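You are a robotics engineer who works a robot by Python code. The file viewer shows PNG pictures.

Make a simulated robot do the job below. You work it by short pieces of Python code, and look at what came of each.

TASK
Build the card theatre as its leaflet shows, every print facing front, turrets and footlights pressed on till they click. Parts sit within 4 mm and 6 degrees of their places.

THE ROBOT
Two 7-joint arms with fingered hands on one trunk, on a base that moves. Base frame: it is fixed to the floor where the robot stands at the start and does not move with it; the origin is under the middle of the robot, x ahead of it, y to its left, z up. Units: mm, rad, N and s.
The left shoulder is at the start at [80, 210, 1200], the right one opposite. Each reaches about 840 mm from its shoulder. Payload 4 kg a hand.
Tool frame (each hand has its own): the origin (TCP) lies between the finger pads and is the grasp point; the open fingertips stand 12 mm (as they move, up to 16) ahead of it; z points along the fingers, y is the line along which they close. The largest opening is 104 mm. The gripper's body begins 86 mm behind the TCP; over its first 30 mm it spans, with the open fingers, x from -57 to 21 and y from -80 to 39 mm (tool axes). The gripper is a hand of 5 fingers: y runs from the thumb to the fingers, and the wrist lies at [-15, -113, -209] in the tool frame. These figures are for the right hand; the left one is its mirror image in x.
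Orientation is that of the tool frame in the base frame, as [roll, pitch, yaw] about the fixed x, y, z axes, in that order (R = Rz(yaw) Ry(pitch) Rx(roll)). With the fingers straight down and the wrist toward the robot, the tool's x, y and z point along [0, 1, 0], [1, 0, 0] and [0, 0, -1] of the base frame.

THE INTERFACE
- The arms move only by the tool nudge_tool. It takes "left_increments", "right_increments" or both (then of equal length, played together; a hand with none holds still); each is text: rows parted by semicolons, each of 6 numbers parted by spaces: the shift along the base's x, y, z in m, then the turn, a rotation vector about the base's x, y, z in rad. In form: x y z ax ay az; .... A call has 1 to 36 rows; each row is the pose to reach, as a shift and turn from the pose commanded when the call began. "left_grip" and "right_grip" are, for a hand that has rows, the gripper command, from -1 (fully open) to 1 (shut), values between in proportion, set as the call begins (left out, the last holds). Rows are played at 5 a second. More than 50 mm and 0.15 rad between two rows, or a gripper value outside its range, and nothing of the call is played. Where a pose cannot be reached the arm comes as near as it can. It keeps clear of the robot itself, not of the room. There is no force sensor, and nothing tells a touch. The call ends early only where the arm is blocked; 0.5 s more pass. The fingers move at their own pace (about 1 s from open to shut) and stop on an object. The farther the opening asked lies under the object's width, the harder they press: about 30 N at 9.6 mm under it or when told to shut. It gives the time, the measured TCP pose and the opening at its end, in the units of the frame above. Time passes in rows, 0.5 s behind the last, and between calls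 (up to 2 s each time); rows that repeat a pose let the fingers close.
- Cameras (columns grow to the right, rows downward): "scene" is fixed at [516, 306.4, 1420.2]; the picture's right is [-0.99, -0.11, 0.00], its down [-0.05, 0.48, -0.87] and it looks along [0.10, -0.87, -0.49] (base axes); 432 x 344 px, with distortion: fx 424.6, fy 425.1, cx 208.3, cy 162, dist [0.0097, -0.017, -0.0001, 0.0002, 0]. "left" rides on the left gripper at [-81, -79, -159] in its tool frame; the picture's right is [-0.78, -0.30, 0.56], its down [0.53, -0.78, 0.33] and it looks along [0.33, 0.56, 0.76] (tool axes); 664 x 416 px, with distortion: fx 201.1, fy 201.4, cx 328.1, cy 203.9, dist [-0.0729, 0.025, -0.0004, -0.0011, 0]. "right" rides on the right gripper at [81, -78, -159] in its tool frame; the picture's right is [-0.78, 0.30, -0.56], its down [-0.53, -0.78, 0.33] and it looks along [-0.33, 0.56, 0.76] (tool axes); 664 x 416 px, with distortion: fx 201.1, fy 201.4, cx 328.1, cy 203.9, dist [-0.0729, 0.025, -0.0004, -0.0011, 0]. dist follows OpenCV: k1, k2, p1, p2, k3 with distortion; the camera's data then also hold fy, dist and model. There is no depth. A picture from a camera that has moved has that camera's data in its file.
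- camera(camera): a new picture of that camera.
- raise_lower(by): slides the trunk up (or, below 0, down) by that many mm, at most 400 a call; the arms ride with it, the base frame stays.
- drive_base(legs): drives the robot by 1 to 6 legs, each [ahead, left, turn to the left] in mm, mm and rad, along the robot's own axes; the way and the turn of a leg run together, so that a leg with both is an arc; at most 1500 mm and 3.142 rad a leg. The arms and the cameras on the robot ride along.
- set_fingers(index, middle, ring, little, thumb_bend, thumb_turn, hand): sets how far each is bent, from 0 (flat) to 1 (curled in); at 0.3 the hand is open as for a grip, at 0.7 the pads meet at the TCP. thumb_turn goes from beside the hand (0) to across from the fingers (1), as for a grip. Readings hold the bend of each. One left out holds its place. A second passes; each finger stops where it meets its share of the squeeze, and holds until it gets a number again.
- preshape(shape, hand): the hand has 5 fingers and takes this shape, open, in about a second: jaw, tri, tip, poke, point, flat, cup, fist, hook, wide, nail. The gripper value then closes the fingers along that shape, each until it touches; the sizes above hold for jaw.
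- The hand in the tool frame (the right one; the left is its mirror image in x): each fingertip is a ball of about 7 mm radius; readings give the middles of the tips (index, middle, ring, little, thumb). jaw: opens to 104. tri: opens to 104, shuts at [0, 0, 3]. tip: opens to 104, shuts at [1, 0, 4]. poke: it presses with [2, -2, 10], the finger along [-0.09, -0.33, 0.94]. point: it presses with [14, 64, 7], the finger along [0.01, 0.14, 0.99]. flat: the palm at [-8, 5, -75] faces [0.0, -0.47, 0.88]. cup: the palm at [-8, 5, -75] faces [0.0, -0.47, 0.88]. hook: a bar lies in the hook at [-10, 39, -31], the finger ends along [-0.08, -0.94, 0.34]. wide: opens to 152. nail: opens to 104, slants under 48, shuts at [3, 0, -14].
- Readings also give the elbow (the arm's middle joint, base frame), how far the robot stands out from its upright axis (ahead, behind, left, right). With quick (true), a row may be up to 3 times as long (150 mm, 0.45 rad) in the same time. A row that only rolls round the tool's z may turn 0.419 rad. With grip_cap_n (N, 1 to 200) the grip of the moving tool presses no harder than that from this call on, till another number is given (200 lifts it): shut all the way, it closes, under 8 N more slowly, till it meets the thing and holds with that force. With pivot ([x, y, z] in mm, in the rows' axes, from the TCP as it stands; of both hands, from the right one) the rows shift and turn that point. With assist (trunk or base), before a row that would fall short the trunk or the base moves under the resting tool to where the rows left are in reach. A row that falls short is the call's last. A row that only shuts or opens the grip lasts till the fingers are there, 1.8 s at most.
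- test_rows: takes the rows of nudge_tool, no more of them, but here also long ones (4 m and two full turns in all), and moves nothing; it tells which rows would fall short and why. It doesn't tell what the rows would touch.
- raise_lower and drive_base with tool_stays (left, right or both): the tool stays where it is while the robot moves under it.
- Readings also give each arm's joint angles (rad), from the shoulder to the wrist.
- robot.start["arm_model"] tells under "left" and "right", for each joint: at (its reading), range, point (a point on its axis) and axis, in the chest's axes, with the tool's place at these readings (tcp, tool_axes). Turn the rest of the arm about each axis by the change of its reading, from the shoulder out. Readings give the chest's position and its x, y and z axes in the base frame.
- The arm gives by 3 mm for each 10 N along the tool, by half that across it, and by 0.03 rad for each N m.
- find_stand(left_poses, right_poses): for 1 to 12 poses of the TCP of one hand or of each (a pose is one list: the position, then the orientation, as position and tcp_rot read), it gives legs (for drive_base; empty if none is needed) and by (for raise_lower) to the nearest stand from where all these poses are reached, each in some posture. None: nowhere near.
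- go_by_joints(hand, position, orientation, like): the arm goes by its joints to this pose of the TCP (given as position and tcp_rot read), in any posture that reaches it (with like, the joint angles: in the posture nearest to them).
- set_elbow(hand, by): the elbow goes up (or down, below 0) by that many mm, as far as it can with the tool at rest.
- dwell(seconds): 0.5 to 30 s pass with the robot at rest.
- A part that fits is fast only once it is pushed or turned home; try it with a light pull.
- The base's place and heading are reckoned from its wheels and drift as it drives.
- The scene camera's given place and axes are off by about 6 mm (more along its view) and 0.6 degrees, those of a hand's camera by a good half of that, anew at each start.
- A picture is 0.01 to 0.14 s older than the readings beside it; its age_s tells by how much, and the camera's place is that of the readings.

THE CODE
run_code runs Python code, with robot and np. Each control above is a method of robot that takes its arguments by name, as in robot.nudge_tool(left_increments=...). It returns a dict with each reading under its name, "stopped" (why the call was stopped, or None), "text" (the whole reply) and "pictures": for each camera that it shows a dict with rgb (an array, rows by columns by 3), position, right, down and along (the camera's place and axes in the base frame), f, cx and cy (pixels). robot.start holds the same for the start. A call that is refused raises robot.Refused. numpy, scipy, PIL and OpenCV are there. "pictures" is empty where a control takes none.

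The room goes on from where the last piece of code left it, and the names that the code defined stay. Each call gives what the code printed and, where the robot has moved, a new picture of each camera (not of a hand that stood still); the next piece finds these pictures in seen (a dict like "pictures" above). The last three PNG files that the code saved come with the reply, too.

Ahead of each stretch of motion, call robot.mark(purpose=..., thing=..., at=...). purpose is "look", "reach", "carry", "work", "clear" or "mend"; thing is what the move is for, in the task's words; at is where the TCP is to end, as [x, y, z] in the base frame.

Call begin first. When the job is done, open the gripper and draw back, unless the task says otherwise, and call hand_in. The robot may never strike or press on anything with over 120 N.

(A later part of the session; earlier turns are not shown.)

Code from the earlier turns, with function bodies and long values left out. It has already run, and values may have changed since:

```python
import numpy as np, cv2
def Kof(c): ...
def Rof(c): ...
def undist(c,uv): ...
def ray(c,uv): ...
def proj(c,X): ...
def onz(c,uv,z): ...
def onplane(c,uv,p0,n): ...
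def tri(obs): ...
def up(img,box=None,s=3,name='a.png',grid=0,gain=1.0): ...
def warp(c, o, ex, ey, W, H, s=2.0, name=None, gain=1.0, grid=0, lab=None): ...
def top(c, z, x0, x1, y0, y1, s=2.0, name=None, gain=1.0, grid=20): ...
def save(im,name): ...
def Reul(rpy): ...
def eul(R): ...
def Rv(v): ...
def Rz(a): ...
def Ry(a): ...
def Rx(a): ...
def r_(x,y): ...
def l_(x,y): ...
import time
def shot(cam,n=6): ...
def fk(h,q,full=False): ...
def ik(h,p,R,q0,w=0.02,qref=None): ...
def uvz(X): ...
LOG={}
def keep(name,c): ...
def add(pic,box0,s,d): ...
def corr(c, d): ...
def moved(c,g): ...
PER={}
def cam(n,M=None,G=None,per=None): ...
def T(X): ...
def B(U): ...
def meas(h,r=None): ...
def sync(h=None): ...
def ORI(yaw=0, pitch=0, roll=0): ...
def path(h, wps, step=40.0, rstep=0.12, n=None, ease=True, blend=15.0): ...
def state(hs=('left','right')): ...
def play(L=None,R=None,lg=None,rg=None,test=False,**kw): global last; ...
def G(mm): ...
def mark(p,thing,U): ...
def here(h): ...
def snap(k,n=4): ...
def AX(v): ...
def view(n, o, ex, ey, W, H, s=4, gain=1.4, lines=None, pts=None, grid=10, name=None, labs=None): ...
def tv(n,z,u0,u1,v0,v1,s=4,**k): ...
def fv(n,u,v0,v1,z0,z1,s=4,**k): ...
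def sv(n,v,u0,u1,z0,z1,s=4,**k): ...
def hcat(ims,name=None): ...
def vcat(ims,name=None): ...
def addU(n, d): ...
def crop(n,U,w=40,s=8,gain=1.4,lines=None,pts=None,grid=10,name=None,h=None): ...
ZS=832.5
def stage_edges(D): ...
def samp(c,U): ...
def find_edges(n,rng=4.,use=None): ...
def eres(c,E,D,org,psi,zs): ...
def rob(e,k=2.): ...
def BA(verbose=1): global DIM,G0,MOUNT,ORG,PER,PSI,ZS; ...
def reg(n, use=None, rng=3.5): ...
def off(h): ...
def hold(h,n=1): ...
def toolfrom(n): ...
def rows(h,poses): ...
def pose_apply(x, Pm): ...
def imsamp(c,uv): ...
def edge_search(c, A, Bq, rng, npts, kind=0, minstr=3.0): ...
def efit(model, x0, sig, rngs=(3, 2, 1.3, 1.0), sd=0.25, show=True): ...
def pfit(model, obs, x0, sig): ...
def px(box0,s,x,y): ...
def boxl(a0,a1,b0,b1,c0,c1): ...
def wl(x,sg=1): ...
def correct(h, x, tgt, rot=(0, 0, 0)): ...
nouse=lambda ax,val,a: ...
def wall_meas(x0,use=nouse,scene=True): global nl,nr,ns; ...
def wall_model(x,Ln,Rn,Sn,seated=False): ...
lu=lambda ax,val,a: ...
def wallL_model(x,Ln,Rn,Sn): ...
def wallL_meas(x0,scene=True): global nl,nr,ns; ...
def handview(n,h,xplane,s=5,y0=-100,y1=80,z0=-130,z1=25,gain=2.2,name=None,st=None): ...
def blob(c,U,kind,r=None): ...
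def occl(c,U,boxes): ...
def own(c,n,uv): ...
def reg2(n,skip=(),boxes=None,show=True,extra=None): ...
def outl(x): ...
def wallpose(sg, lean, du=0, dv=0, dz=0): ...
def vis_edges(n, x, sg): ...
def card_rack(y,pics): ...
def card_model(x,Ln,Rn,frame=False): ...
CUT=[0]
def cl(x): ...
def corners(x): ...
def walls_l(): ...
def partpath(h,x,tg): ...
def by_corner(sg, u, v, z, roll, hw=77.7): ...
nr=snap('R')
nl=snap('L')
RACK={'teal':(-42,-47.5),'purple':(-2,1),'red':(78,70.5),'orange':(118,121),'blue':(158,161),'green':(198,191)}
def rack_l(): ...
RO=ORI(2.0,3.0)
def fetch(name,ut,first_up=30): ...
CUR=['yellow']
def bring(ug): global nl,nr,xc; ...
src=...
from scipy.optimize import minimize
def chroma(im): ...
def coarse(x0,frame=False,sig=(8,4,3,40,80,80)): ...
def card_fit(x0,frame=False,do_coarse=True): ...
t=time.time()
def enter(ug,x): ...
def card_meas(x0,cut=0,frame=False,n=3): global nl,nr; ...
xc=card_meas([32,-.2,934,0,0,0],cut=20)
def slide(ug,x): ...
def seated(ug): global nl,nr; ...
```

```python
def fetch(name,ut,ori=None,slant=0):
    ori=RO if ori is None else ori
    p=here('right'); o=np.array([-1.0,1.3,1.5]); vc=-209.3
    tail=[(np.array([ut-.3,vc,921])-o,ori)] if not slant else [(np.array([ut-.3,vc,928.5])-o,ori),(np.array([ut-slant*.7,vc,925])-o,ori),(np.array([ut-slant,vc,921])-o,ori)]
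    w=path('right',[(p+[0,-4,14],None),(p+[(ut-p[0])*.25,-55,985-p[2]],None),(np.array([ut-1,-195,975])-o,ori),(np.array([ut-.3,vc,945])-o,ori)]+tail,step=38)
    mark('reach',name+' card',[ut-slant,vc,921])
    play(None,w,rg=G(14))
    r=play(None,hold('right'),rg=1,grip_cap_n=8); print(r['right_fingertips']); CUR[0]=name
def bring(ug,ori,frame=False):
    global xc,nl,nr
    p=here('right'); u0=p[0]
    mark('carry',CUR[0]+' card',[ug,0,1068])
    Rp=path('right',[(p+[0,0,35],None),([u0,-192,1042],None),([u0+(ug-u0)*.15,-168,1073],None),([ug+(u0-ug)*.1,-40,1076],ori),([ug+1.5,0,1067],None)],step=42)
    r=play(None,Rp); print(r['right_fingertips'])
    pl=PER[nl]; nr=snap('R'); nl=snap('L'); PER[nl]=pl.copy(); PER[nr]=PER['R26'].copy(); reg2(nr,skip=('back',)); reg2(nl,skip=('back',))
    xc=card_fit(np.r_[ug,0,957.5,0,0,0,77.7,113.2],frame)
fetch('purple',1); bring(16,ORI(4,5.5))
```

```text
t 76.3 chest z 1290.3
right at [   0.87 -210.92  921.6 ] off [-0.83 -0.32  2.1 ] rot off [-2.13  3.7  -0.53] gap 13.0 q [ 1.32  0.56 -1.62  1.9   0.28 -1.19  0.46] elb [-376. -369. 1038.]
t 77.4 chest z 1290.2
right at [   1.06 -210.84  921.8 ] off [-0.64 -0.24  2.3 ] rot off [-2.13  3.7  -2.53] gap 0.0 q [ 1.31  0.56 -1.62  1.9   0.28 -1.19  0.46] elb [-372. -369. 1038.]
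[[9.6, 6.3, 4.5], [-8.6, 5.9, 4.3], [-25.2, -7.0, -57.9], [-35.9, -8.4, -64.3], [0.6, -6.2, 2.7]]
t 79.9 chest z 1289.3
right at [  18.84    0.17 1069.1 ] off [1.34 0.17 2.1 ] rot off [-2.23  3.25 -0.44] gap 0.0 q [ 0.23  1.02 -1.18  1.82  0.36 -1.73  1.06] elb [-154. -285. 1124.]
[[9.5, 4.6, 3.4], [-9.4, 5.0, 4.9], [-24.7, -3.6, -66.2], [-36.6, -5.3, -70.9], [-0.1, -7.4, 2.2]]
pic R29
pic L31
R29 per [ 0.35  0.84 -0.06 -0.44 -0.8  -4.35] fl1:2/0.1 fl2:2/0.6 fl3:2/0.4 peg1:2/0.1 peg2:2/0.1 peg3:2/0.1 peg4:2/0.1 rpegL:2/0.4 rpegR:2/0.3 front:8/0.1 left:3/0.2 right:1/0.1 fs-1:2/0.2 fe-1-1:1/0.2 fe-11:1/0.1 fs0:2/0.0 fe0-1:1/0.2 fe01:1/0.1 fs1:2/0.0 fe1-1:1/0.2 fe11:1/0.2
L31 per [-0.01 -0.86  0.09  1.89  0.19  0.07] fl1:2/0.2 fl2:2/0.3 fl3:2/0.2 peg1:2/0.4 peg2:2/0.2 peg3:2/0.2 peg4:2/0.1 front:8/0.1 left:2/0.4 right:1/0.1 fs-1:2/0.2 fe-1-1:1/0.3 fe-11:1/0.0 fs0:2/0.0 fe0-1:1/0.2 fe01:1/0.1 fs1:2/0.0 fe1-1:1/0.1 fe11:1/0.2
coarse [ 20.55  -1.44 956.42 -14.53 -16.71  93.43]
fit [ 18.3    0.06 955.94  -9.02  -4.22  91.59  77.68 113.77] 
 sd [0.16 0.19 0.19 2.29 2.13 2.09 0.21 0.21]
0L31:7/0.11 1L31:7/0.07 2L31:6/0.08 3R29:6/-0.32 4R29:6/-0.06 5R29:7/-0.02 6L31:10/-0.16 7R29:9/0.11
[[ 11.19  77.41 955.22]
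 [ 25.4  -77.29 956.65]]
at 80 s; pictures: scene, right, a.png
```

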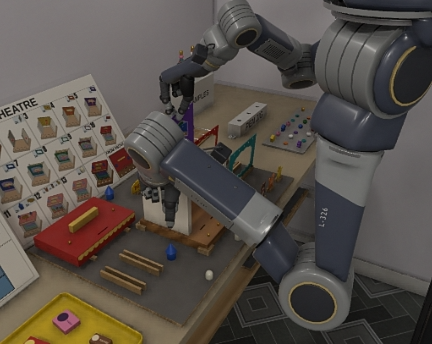

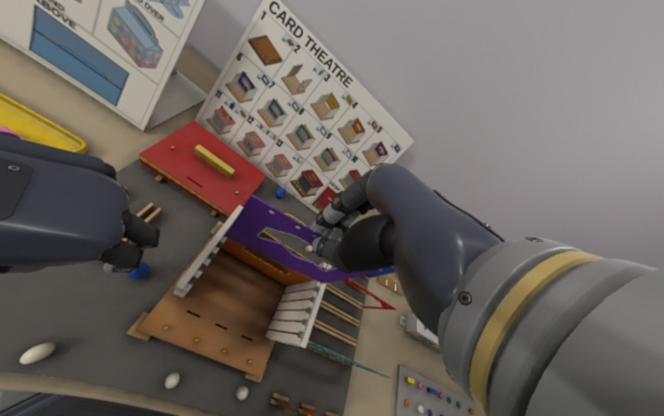

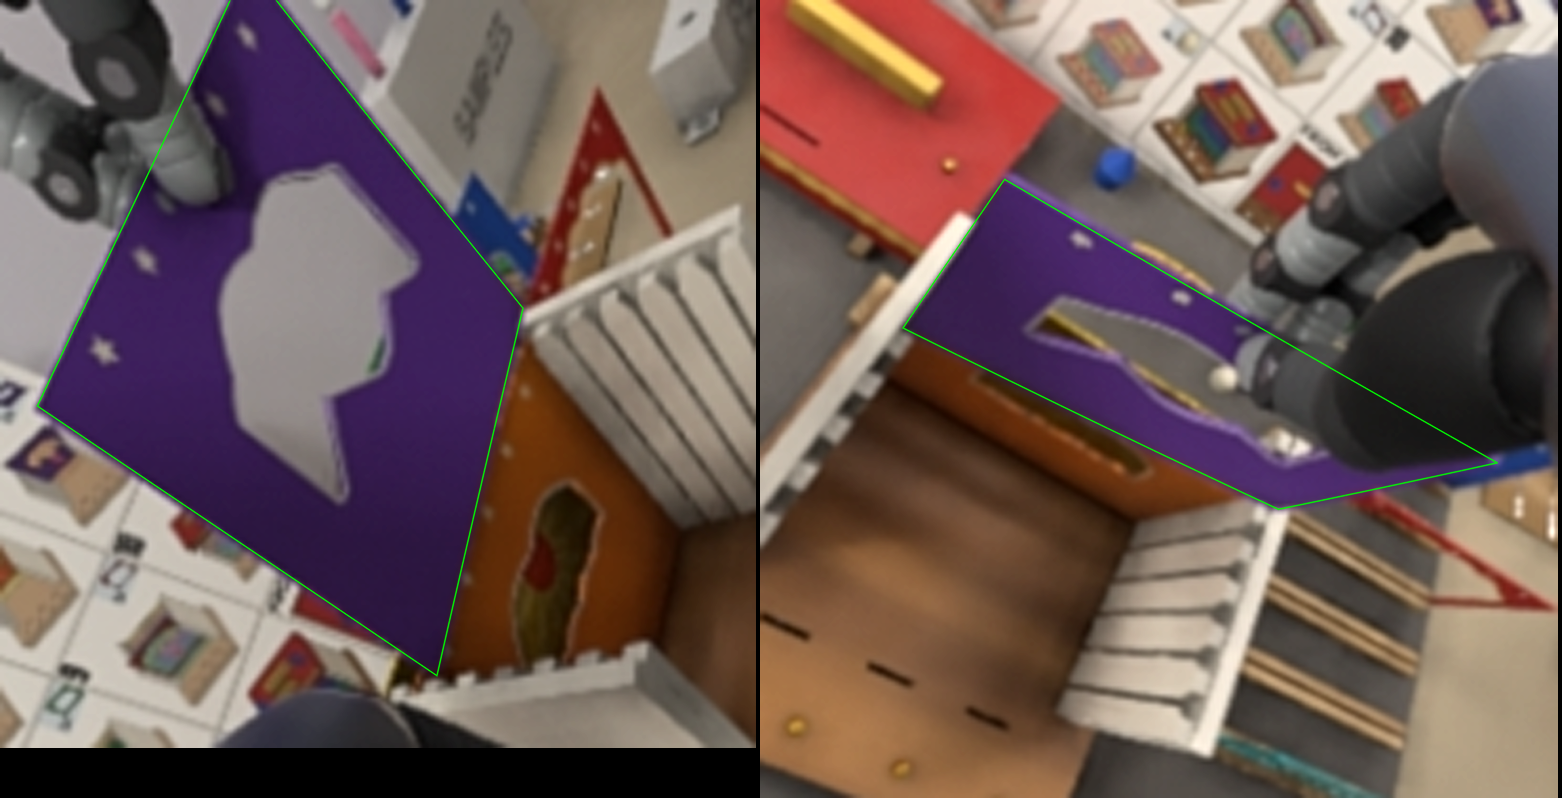

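```python
enter(16,xc)
xc=card_meas([16,-.2,934,0,0,0],cut=20)
```

```text
t 81.7 chest z 1289.3
right at [  13.69    1.15 1046.  ] off [-1.95  2.5   0.94] rot off [-0.02  4.41 -0.78] gap 0.0 q [ 0.22  0.96 -1.21  1.8   0.27 -1.75  1.14] elb [-162. -279. 1110.]
[[9.5, 4.6, 3.4], [-9.4, 5.0, 4.9], [-24.7, -3.6, -66.2], [-36.6, -5.3, -70.9], [-0.1, -7.4, 2.2]]
pic R30
pic L32
fit [ 15.45   0.66 935.42  -4.9  -14.47   6.4   77.87 113.71] 
 sd [0.41 0.28 0.35 2.68 4.16 2.21 0.19 0.3 ]
0L32:8/0.01 1L32:7/-0.02 2L32:6/-0.02 3R30:6/-0.01 4R30:7/-0.02 5R30:7/0.10
[[ 14.95  78.53 935.04]
 [ 15.94 -77.2  935.81]]
at 82 s; pictures: scene, right, a.png
```

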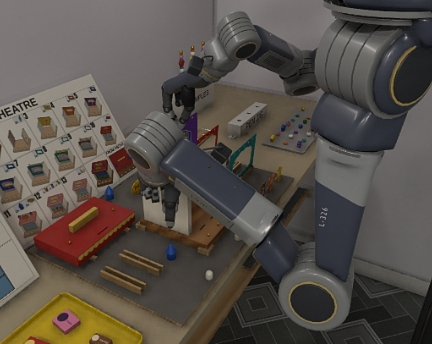

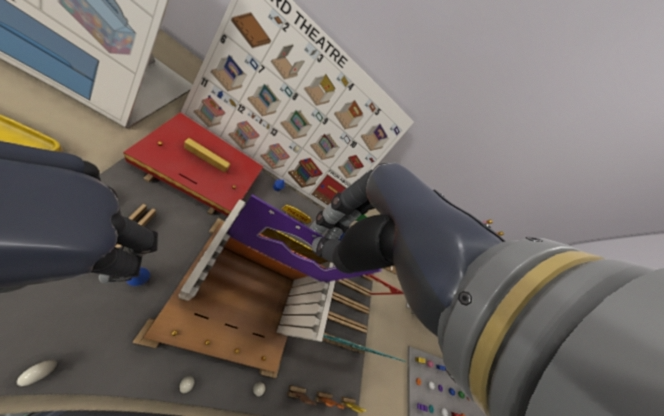

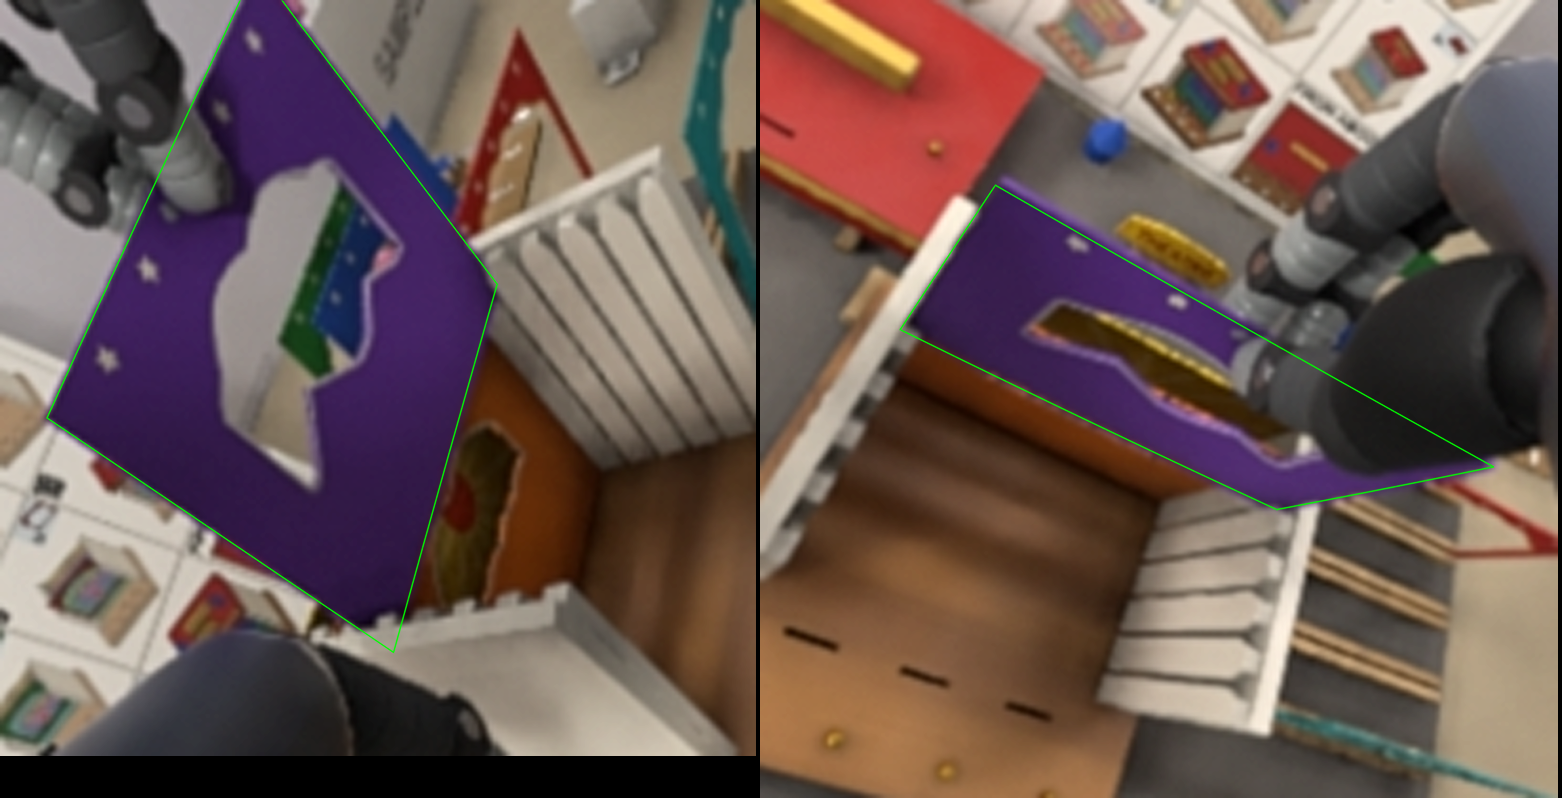

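```python
slide(16,xc); seated(16)
for k in('purple','orange'): RACK.pop(k)
crop('L31',[120,-200,900],55,7,lines=rack_l(),grid=0,name='b.png');
```

```text
t 83.2 chest z 1289.7
right at [ 17.52  -1.52 959.8 ] off [-0.28  1.24  2.39] rot off [ 1.25 -3.22 -2.3 ] gap 0.0 q [ 0.31  0.8  -1.38  1.71  0.12 -1.53  1.19] elb [-201. -294. 1077.]
t 84.5 chest z 1289.7
right at [ 16.5   -0.22 960.6 ] off [-1.3   2.53  3.19] rot off [-2.54  3.89 -2.21] gap 7.0 q [ 0.3   0.8  -1.38  1.71  0.13 -1.54  1.19] elb [-199. -294. 1080.]
[[8.0, 11.3, 4.4], [-8.5, 11.1, 4.7], [-24.9, -8.2, -58.3], [-35.9, -7.5, -63.9], [0.2, -11.8, 3.2]]
pic R31
pic L33
at 85 s; pictures: scene, right, a.png, b.png
```

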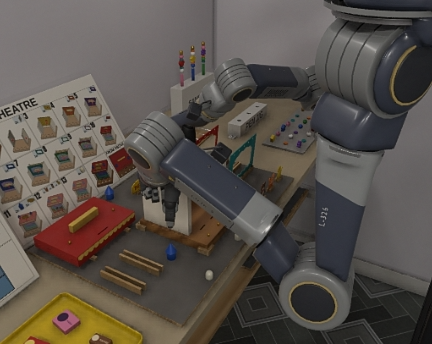

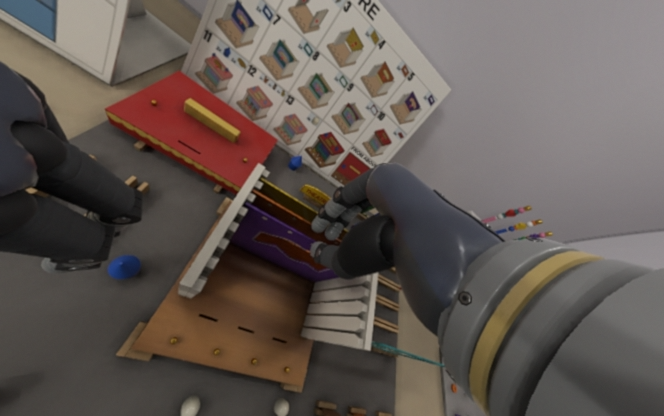

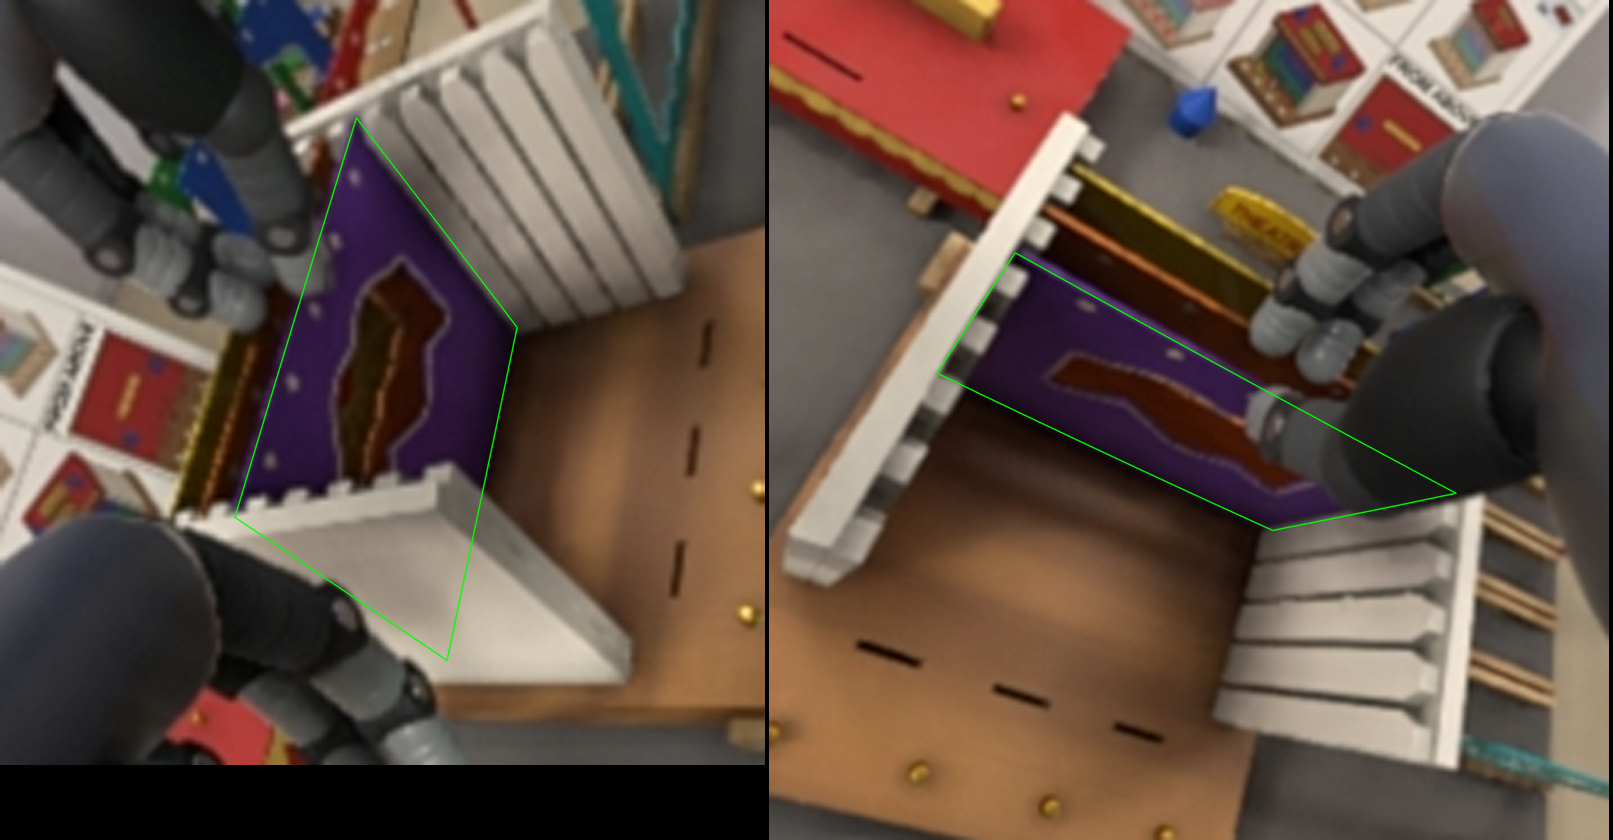

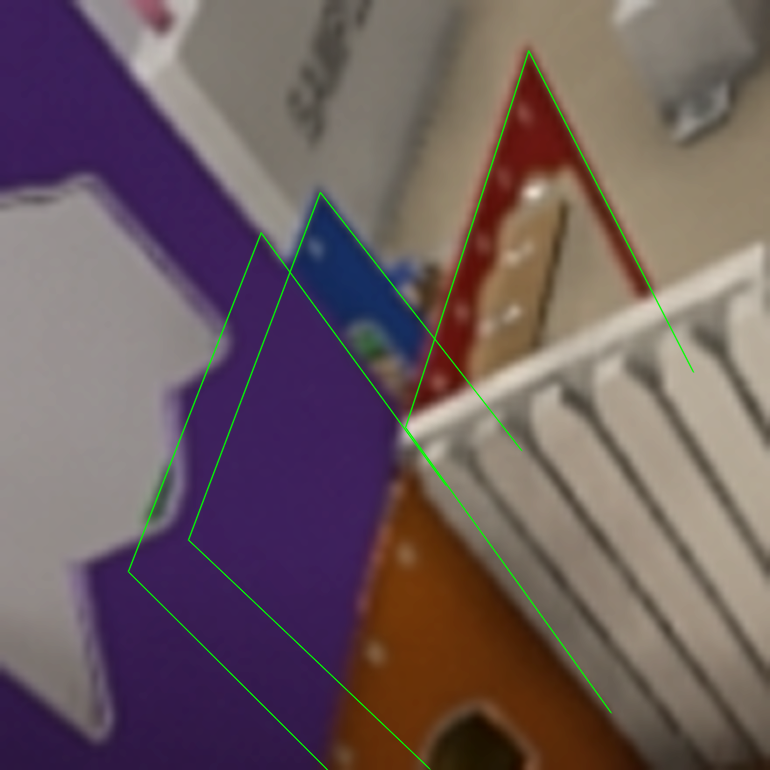

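```python
fetch('blue',157.8,slant=4); bring(0,ORI(1.5,4))
```

```text
t 87.0 chest z 1289.3
right at [ 154.33 -208.58  921.1 ] off [-0.47  2.02  1.6 ] rot off [ 3.08 -2.12  1.47] gap 12.1 q [ 0.72  0.9  -1.28  1.3   0.52 -0.99  0.52] elb [-236. -374. 1099.]
t 88.3 chest z 1289.2
right at [ 154.38 -208.45  921.4 ] off [-0.42  2.15  1.9 ] rot off [ 1.08 -2.2  -0.53] gap 0.2 q [ 0.71  0.9  -1.28  1.3   0.52 -0.99  0.52] elb [-236. -374. 1099.]
[[7.5, 6.2, 5.8], [-9.6, 6.5, 2.8], [-25.0, -7.5, -60.2], [-35.1, -7.4, -65.4], [-0.2, -6.6, 2.9]]
t 91.0 chest z 1289.7
right at [   1.34    1.32 1067.1 ] off [-0.16  1.32  0.1 ] rot off [-0.2   8.22 -2.8 ] gap 0.2 q [ 0.24  1.09 -1.26  1.84  0.44 -1.77  1.2 ] elb [-145. -291. 1146.]
[[8.9, 4.4, 3.5], [-9.6, 6.5, 2.8], [-25.4, -4.8, -64.4], [-37.0, -5.2, -70.2], [-0.2, -6.6, 2.9]]
pic R32
pic L34
R32 per [ 0.2   0.63  0.39 -0.51  0.89 -1.88] fl1:2/0.5 fl2:2/0.4 fl3:2/0.4 peg1:2/0.0 peg2:2/0.2 peg3:2/0.1 peg4:2/0.1 rpegL:2/0.2 rpegR:2/0.2 front:8/0.1 left:6/0.1 right:1/0.3 fs-1:2/0.1 fe-1-1:1/0.0 fe-11:1/0.0 fs0:2/0.1 fe0-1:1/1.2 fe01:1/0.2 fs1:2/0.0 fe1-1:1/0.5 fe11:1/0.0
L34 per [-0.02 -0.74 -0.01  1.85  0.17  0.01] fl1:2/0.2 fl2:2/0.3 fl3:2/0.1 peg1:2/0.0 peg2:2/0.2 peg3:2/0.2 peg4:2/0.1 front:8/0.1 left:2/0.4 right:1/0.1 fs-1:2/0.1 fe-1-1:1/0.2 fe-11:1/0.0 fs0:2/0.1 fe0-1:1/0.3 fe01:1/0.2 fs1:2/0.1 fe1-1:1/0.1 fe11:1/0.4
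coarse [  2.23   1.64 956.8   22.12   2.8   78.53]
fit [  1.04   3.15 956.25  33.92  13.    72.3   77.79 113.7 ] 
 sd [0.16 0.19 0.18 2.11 1.87 2.   0.21 0.2 ]
0L34:8/-0.31 1L34:7/-0.00 2L34:6/0.05 3R32:5/0.11 4R32:6/0.23 5R32:7/0.02 6L34:10/-0.11 7R32:10/0.18
[[ -4.56  80.69 958.92]
 [  6.64 -74.38 953.58]]
at 91 s; pictures: scene, right, a.png
```

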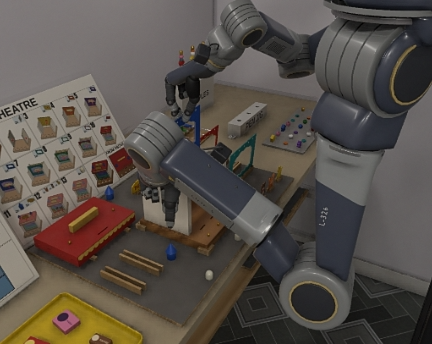

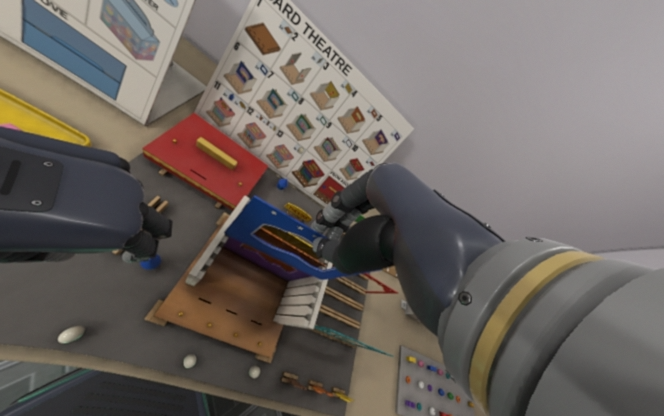

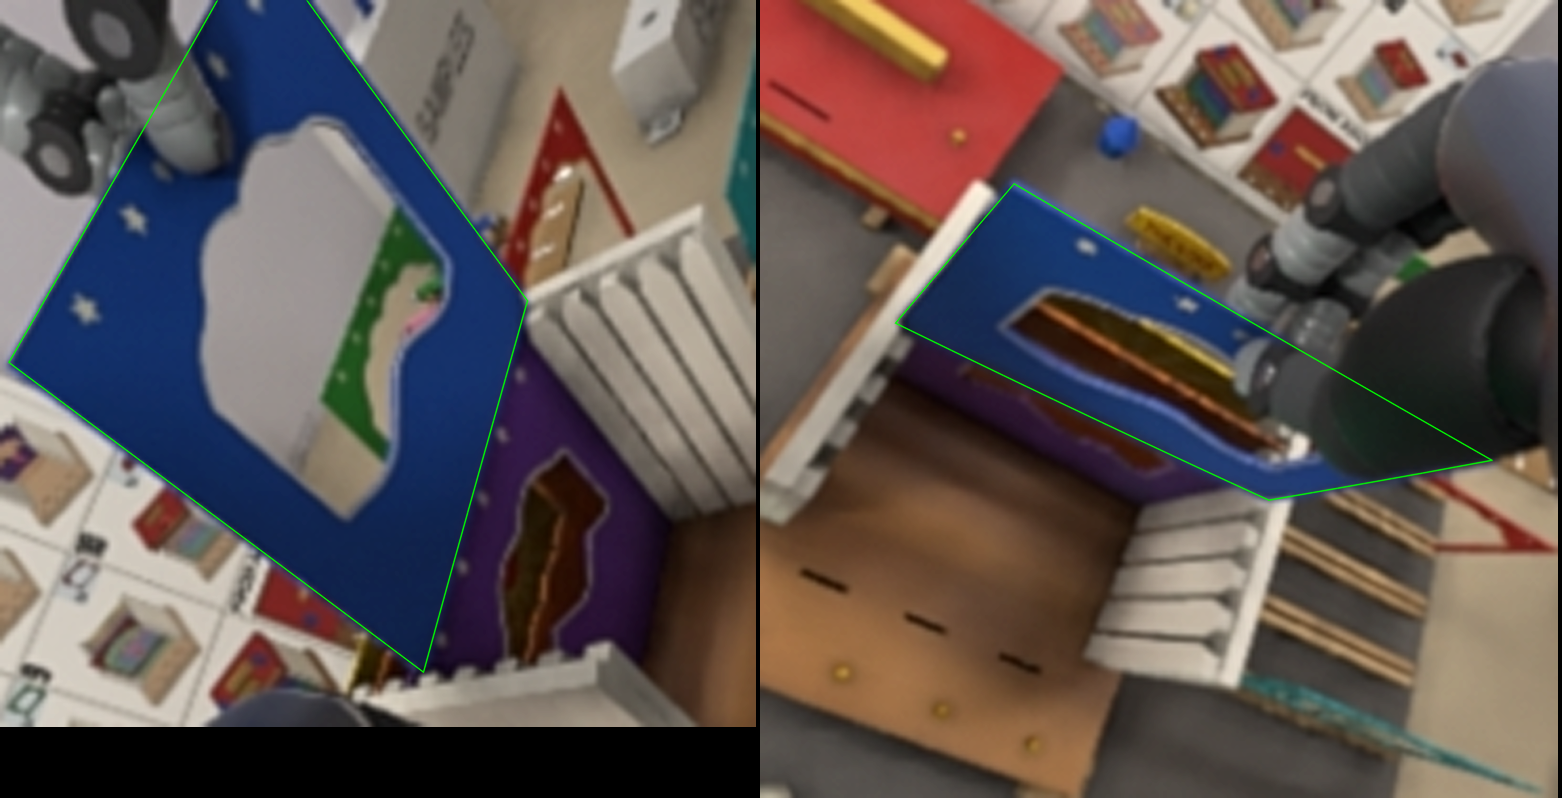

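```python
enter(0,xc)
xc=card_meas([0,-.2,934,0,0,0],cut=20)
```

```text
t 93.3 chest z 1288.6
right at [  -1.9     2.93 1046.5 ] off [-0.92  2.49  1.76] rot off [-2.38 -3.33 -1.14] gap 0.2 q [ 0.21  1.07 -1.33  1.82  0.36 -1.81  1.29] elb [-143. -281. 1142.]
[[7.8, 4.5, 4.3], [-9.6, 6.5, 2.8], [-24.9, -4.3, -65.0], [-37.0, -5.2, -70.2], [-1.1, -7.1, 3.1]]
pic R33
pic L35
fit [ -0.27  -5.27 936.94 -49.85 -19.07  -9.63  77.9  113.72] 
 sd [0.43 0.3  0.36 2.91 4.35 2.14 0.19 0.3 ]
0L35:8/-0.05 1L35:7/-0.09 2L35:6/-0.01 3R33:6/0.01 4R33:7/0.01 5R33:7/0.07
[[  0.52  72.53 933.07]
 [ -1.06 -83.07 940.81]]
at 93 s; pictures: scene, right, a.png
```

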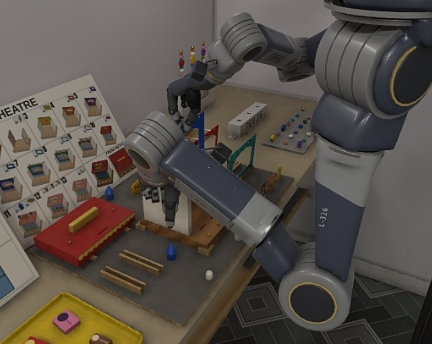

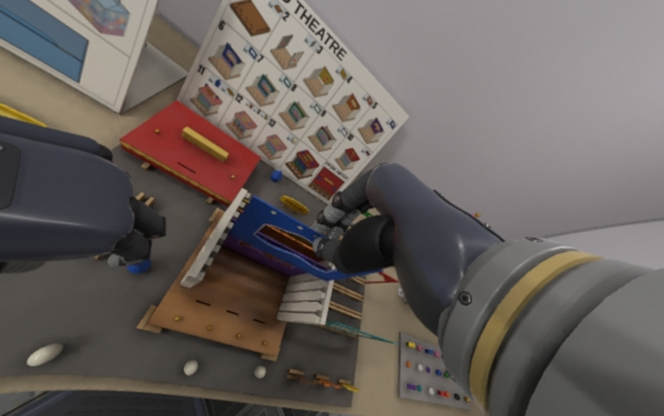

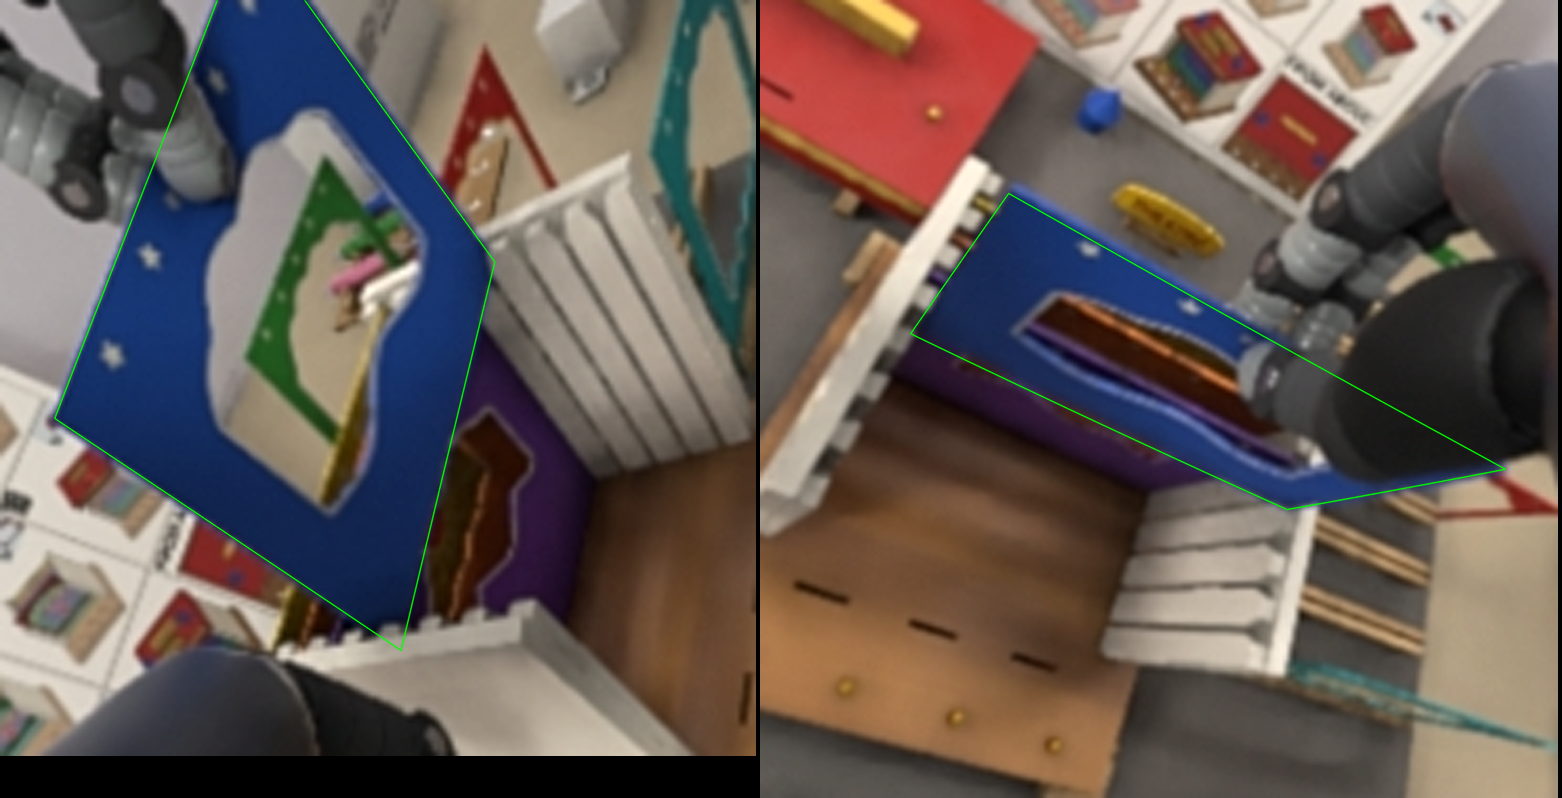

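```python
xr=efit(lambda y:[m for i,m in enumerate(vis_edges(nl,wallpose(-1,*y),-1)) if i<7],[-25,-.3,0,.5],[30,.3,.2,.5])
xl=efit(lambda y:vis_edges(nl,wallpose(1,*y),1),[-3,0,0,.7],[20,.3,.2,.5])
hcat([crop(nl,[0,-78,940],30,10,grid=0),crop(nr,[0,-78,940],30,10,grid=0),crop(nr,[0,78,940],30,10,grid=0)],'b.png')
tg=[([0,-2.7,938.5],(-25,-10,-5)),([0,-.4,939],(0,0,0)),([0,-.2,936],(0,0,0))]
w=partpath('right',xc,tg)
mark('mend','blue card',T(w[-1][0]))
r=play(None,w); print(r['right_fingertips'])
xc=card_meas([0,-.2,936,0,0,0],cut=20)
xr=efit(lambda y:[m for i,m in enumerate(vis_edges(nl,wallpose(-1,*y),-1)) if i<7],[-5,-.3,0,.5],[30,.3,.2,.5])
```

```text
fit [-34.66  -0.3   -0.04   0.94] 
 sd [4.25 0.16 0.19 0.25]
0L35:9/-0.06 1L35:8/-0.01 2L35:8/-0.02 3L35:1/0.23 4L35:4/0.09 5L35:4/0.01 6L35:4/-0.06
fit [-5.03 -0.22 -0.11  0.61] 
 sd [2.15 0.2  0.17 0.33]
0L35:8/0.07 1L35:8/0.09 2L35:8/-0.03 3L35:1/-0.11
t 94.1 chest z 1288.6
right at [   0.4     1.22 1045.7 ] off [-0.94  1.19  1.61] rot off [-1.11  3.49  1.96] gap 0.2 q [ 0.24  1.05 -1.3   1.83  0.39 -1.76  1.26] elb [-151. -290. 1134.]
[[7.8, 4.5, 4.3], [-9.6, 6.5, 2.8], [-24.9, -4.3, -65.0], [-37.0, -5.2, -70.2], [-1.1, -7.1, 3.1]]
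pic R34
pic L36
fit [ -0.52  -1.2  935.9   -8.35   3.23  -2.6   77.81 113.7 ] 
 sd [0.41 0.29 0.35 2.89 4.09 2.15 0.19 0.3 ]
0L36:8/-0.05 1L36:7/-0.05 2L36:6/-0.03 3R34:6/0.02 4R34:7/0.04 5R34:7/0.06
[[ -0.32  76.61 935.25]
 [ -0.73 -79.01 936.55]]
fit [-6.08 -0.17 -0.01  0.79] 
 sd [4.12 0.16 0.19 0.26]
0L36:9/-0.01 1L36:8/0.04 2L36:8/-0.00 3L36:1/0.14 4L36:4/0.07 5L36:4/-0.01 6L36:4/-0.07
at 94 s; pictures: scene, b.png, a.png
```

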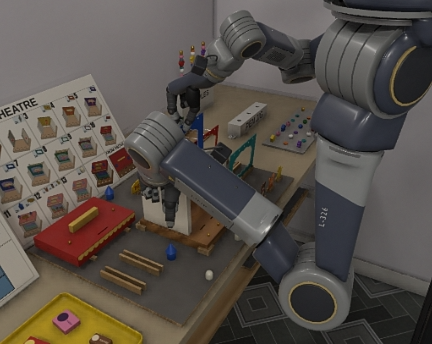

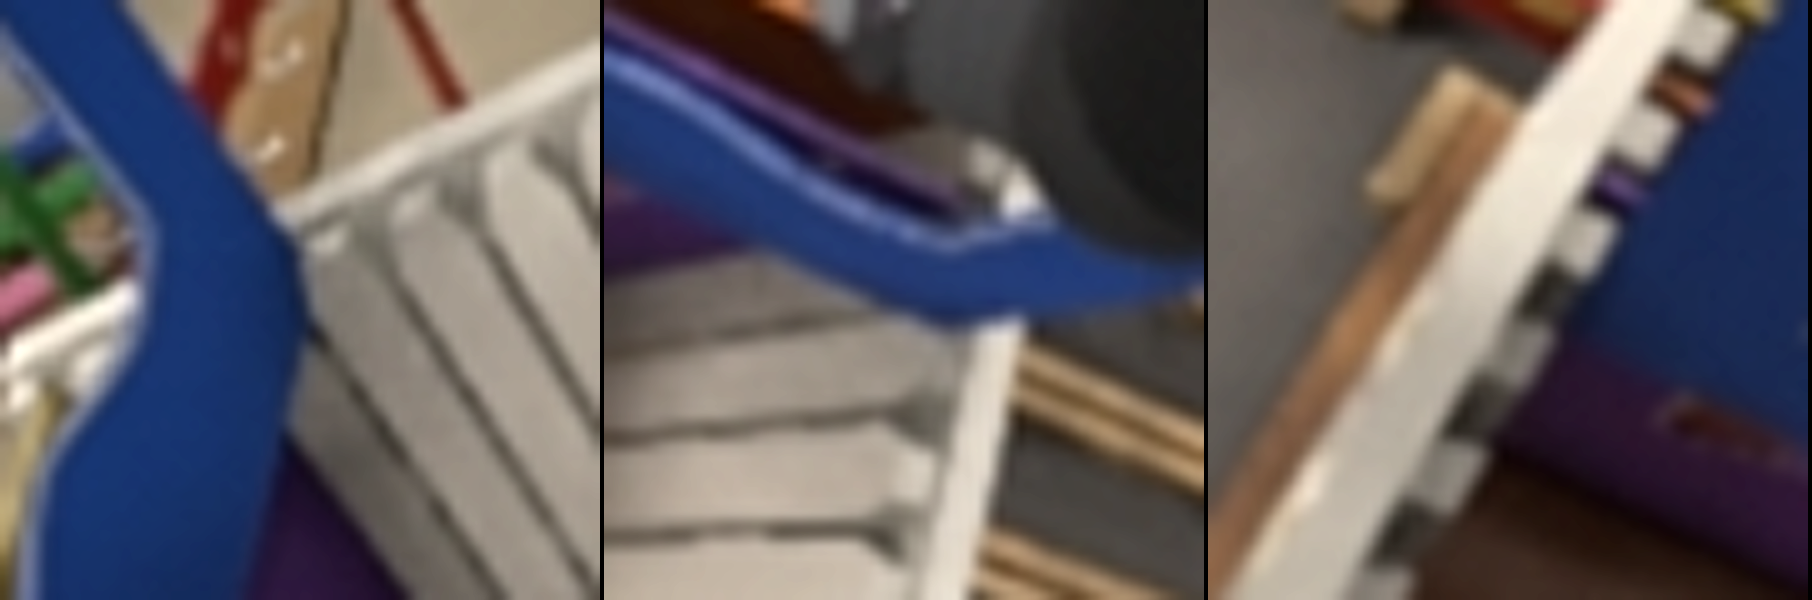

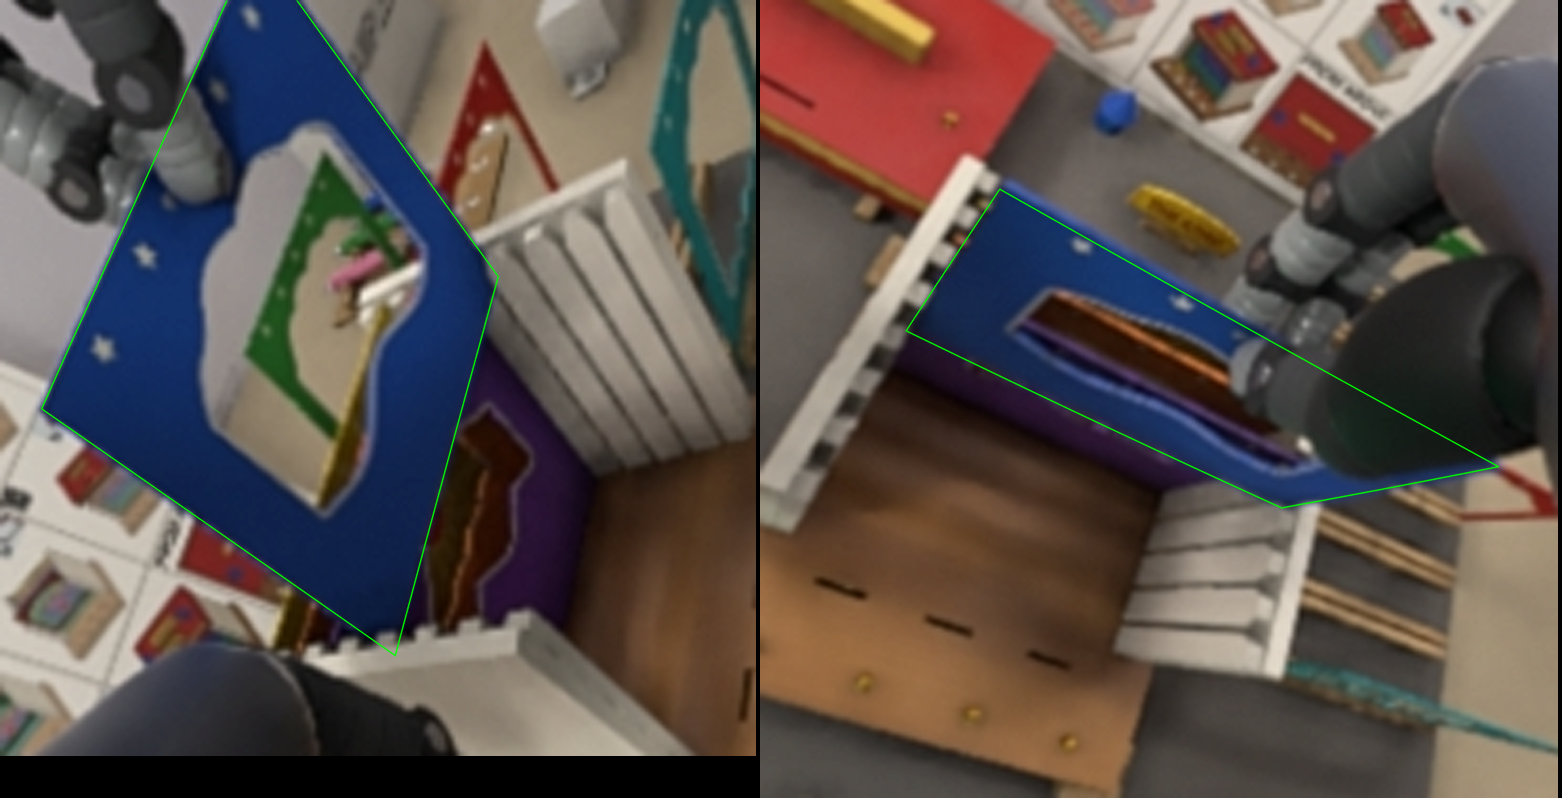

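```python
slide(0,xc); seated(0); RACK.pop('blue')
crop('L36',[60,-200,900],55,7,lines=rack_l(),grid=0,name='b.png');
```

```text
t 95.7 chest z 1291.5
right at [ -0.05   2.23 962.7 ] off [-1.55  2.11  6.48] rot off [-2.84 -4.53  2.15] gap 0.2 q [ 0.33  0.89 -1.5   1.75  0.21 -1.55  1.32] elb [-182. -305. 1101.]
t 97.0 chest z 1290.7
right at [ -1.1    0.66 957.9 ] off [-2.6   0.54  1.68] rot off [-5.57  3.57  0.32] gap 8.4 q [ 0.33  0.89 -1.5   1.75  0.21 -1.55  1.32] elb [-184. -302. 1099.]
[[7.8, 10.2, 4.1], [-8.7, 11.6, 4.3], [-25.5, -7.3, -59.9], [-37.3, -6.6, -65.1], [0.2, -12.1, 3.1]]
pic R35
pic L37
at 97 s; pictures: scene, right, a.png, b.png
```

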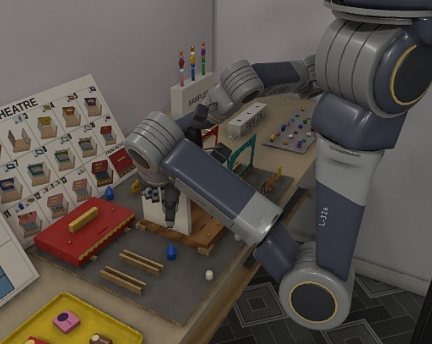

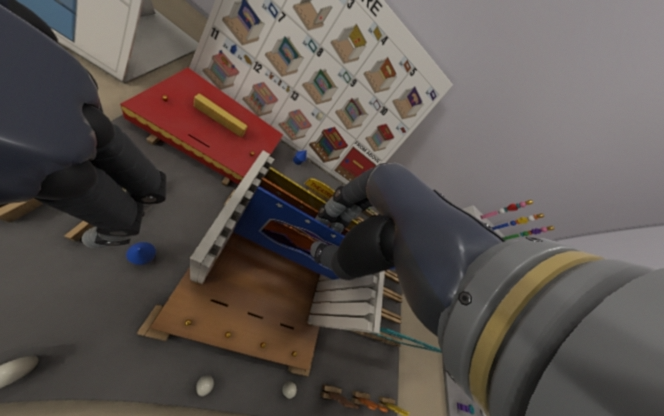

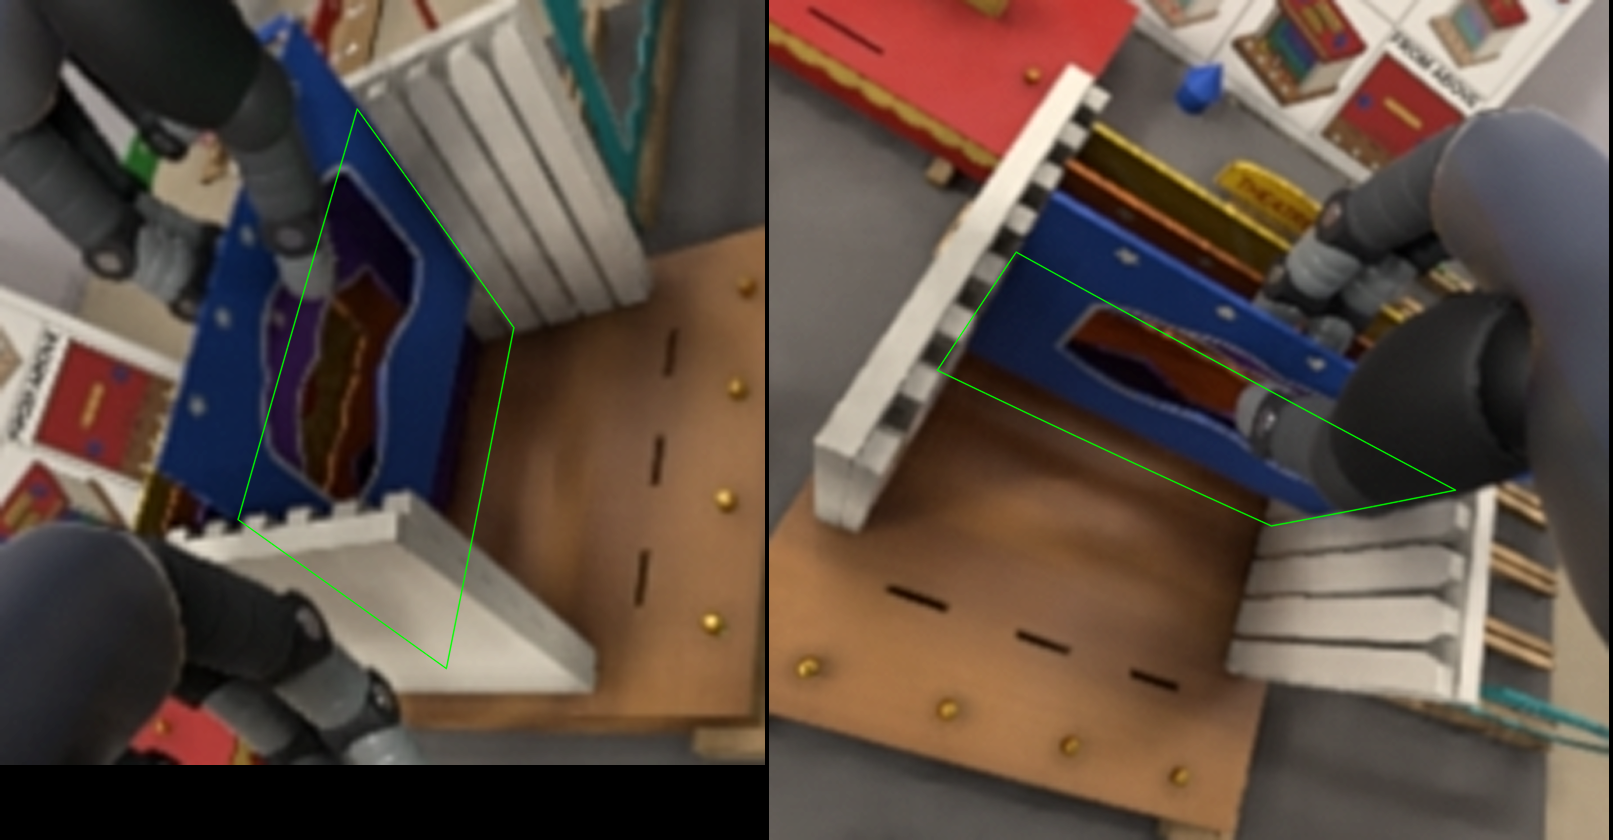

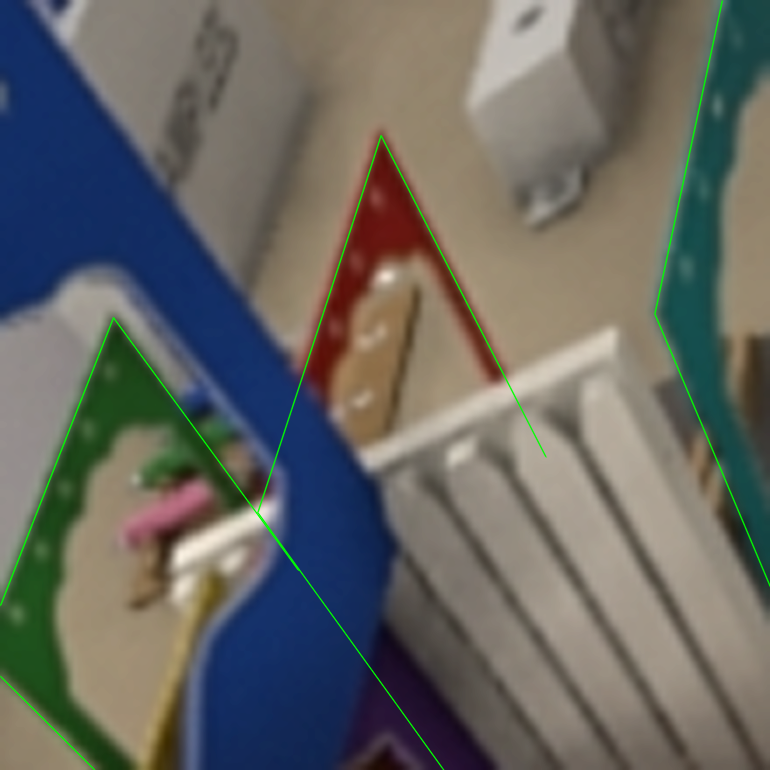

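```python
nr=snap('R',6); nl=snap('L',6); PER[nl]=PER['L37'].copy(); PER[nr]=PER['R35'].copy(); reg2(nr,skip=('back',)); reg2(nl,skip=('back',))
hcat([fv(nl,-1,-100,100,820,1010,4,gain=1.8),fv(nr,-1,-100,100,820,1010,4,gain=1.8)],'a.png')
xr=efit(lambda y:[m for i,m in enumerate(vis_edges(nl,wallpose(-1,*y),-1)) if i<7],[-5,-.3,0,.5],[30,.3,.2,.5],rngs=(4,2,1.3,1))
xl=efit(lambda y:vis_edges(nl,wallpose(1,*y),1),[-3,0,0,.7],[30,.3,.2,.5],rngs=(4,2,1.3,1))
up(LOG[nl]['rgb'],(230,20,400,200),7,'b.png',gain=1.8)
up(LOG[nr]['rgb'],(170,130,420,340),6,'c.png',gain=1.8)
```

```text
pic R36
pic L38
R36 per [ 0.75  0.78  0.96  0.44  1.33 -3.72] fl2:2/0.4 fl3:2/0.5 peg1:2/0.1 peg2:2/0.1 peg3:2/0.1 peg4:2/0.1 rpegL:2/0.2 rpegR:2/0.5 front:8/0.1 left:2/0.3 right:1/0.2 fs-1:2/0.0 fe-1-1:1/0.2 fe-11:1/0.0 fs0:2/0.0 fe0-1:1/0.2 fe01:1/0.1 fs1:2/0.1 fe1-1:1/0.0 fe11:1/0.1
L38 per [-0.   -0.84  0.21  1.95 -0.05  0.19] fl1:2/0.1 fl2:2/0.3 fl3:2/0.1 peg1:2/0.1 peg2:2/0.1 peg3:2/0.2 peg4:2/0.0 front:8/0.1 left:3/0.4 right:1/0.1 fs-1:2/0.2 fe-1-1:1/0.3 fe-11:1/0.0 fs0:2/0.1 fe0-1:1/0.0 fe01:1/0.1 fs1:2/0.1 fe1-1:1/0.1 fe11:1/0.3
fit [-26.84  -0.82   0.09  -1.96] 
 sd [4.47 0.17 0.19 0.28]
0L38:7/0.18 1L38:8/0.07 2L38:7/0.01 3L38:1/0.83 4L38:4/0.17 5L38:4/-0.00 6L38:4/-0.11
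fit [15.53  0.32  0.21  0.5 ] 
 sd [2.58 0.23 0.19 0.35]
0L38:7/-0.01 1L38:3/-0.42 2L38:5/-0.43 3L38:1/-0.05
at 97 s; pictures: a.png, b.png, c.png
```

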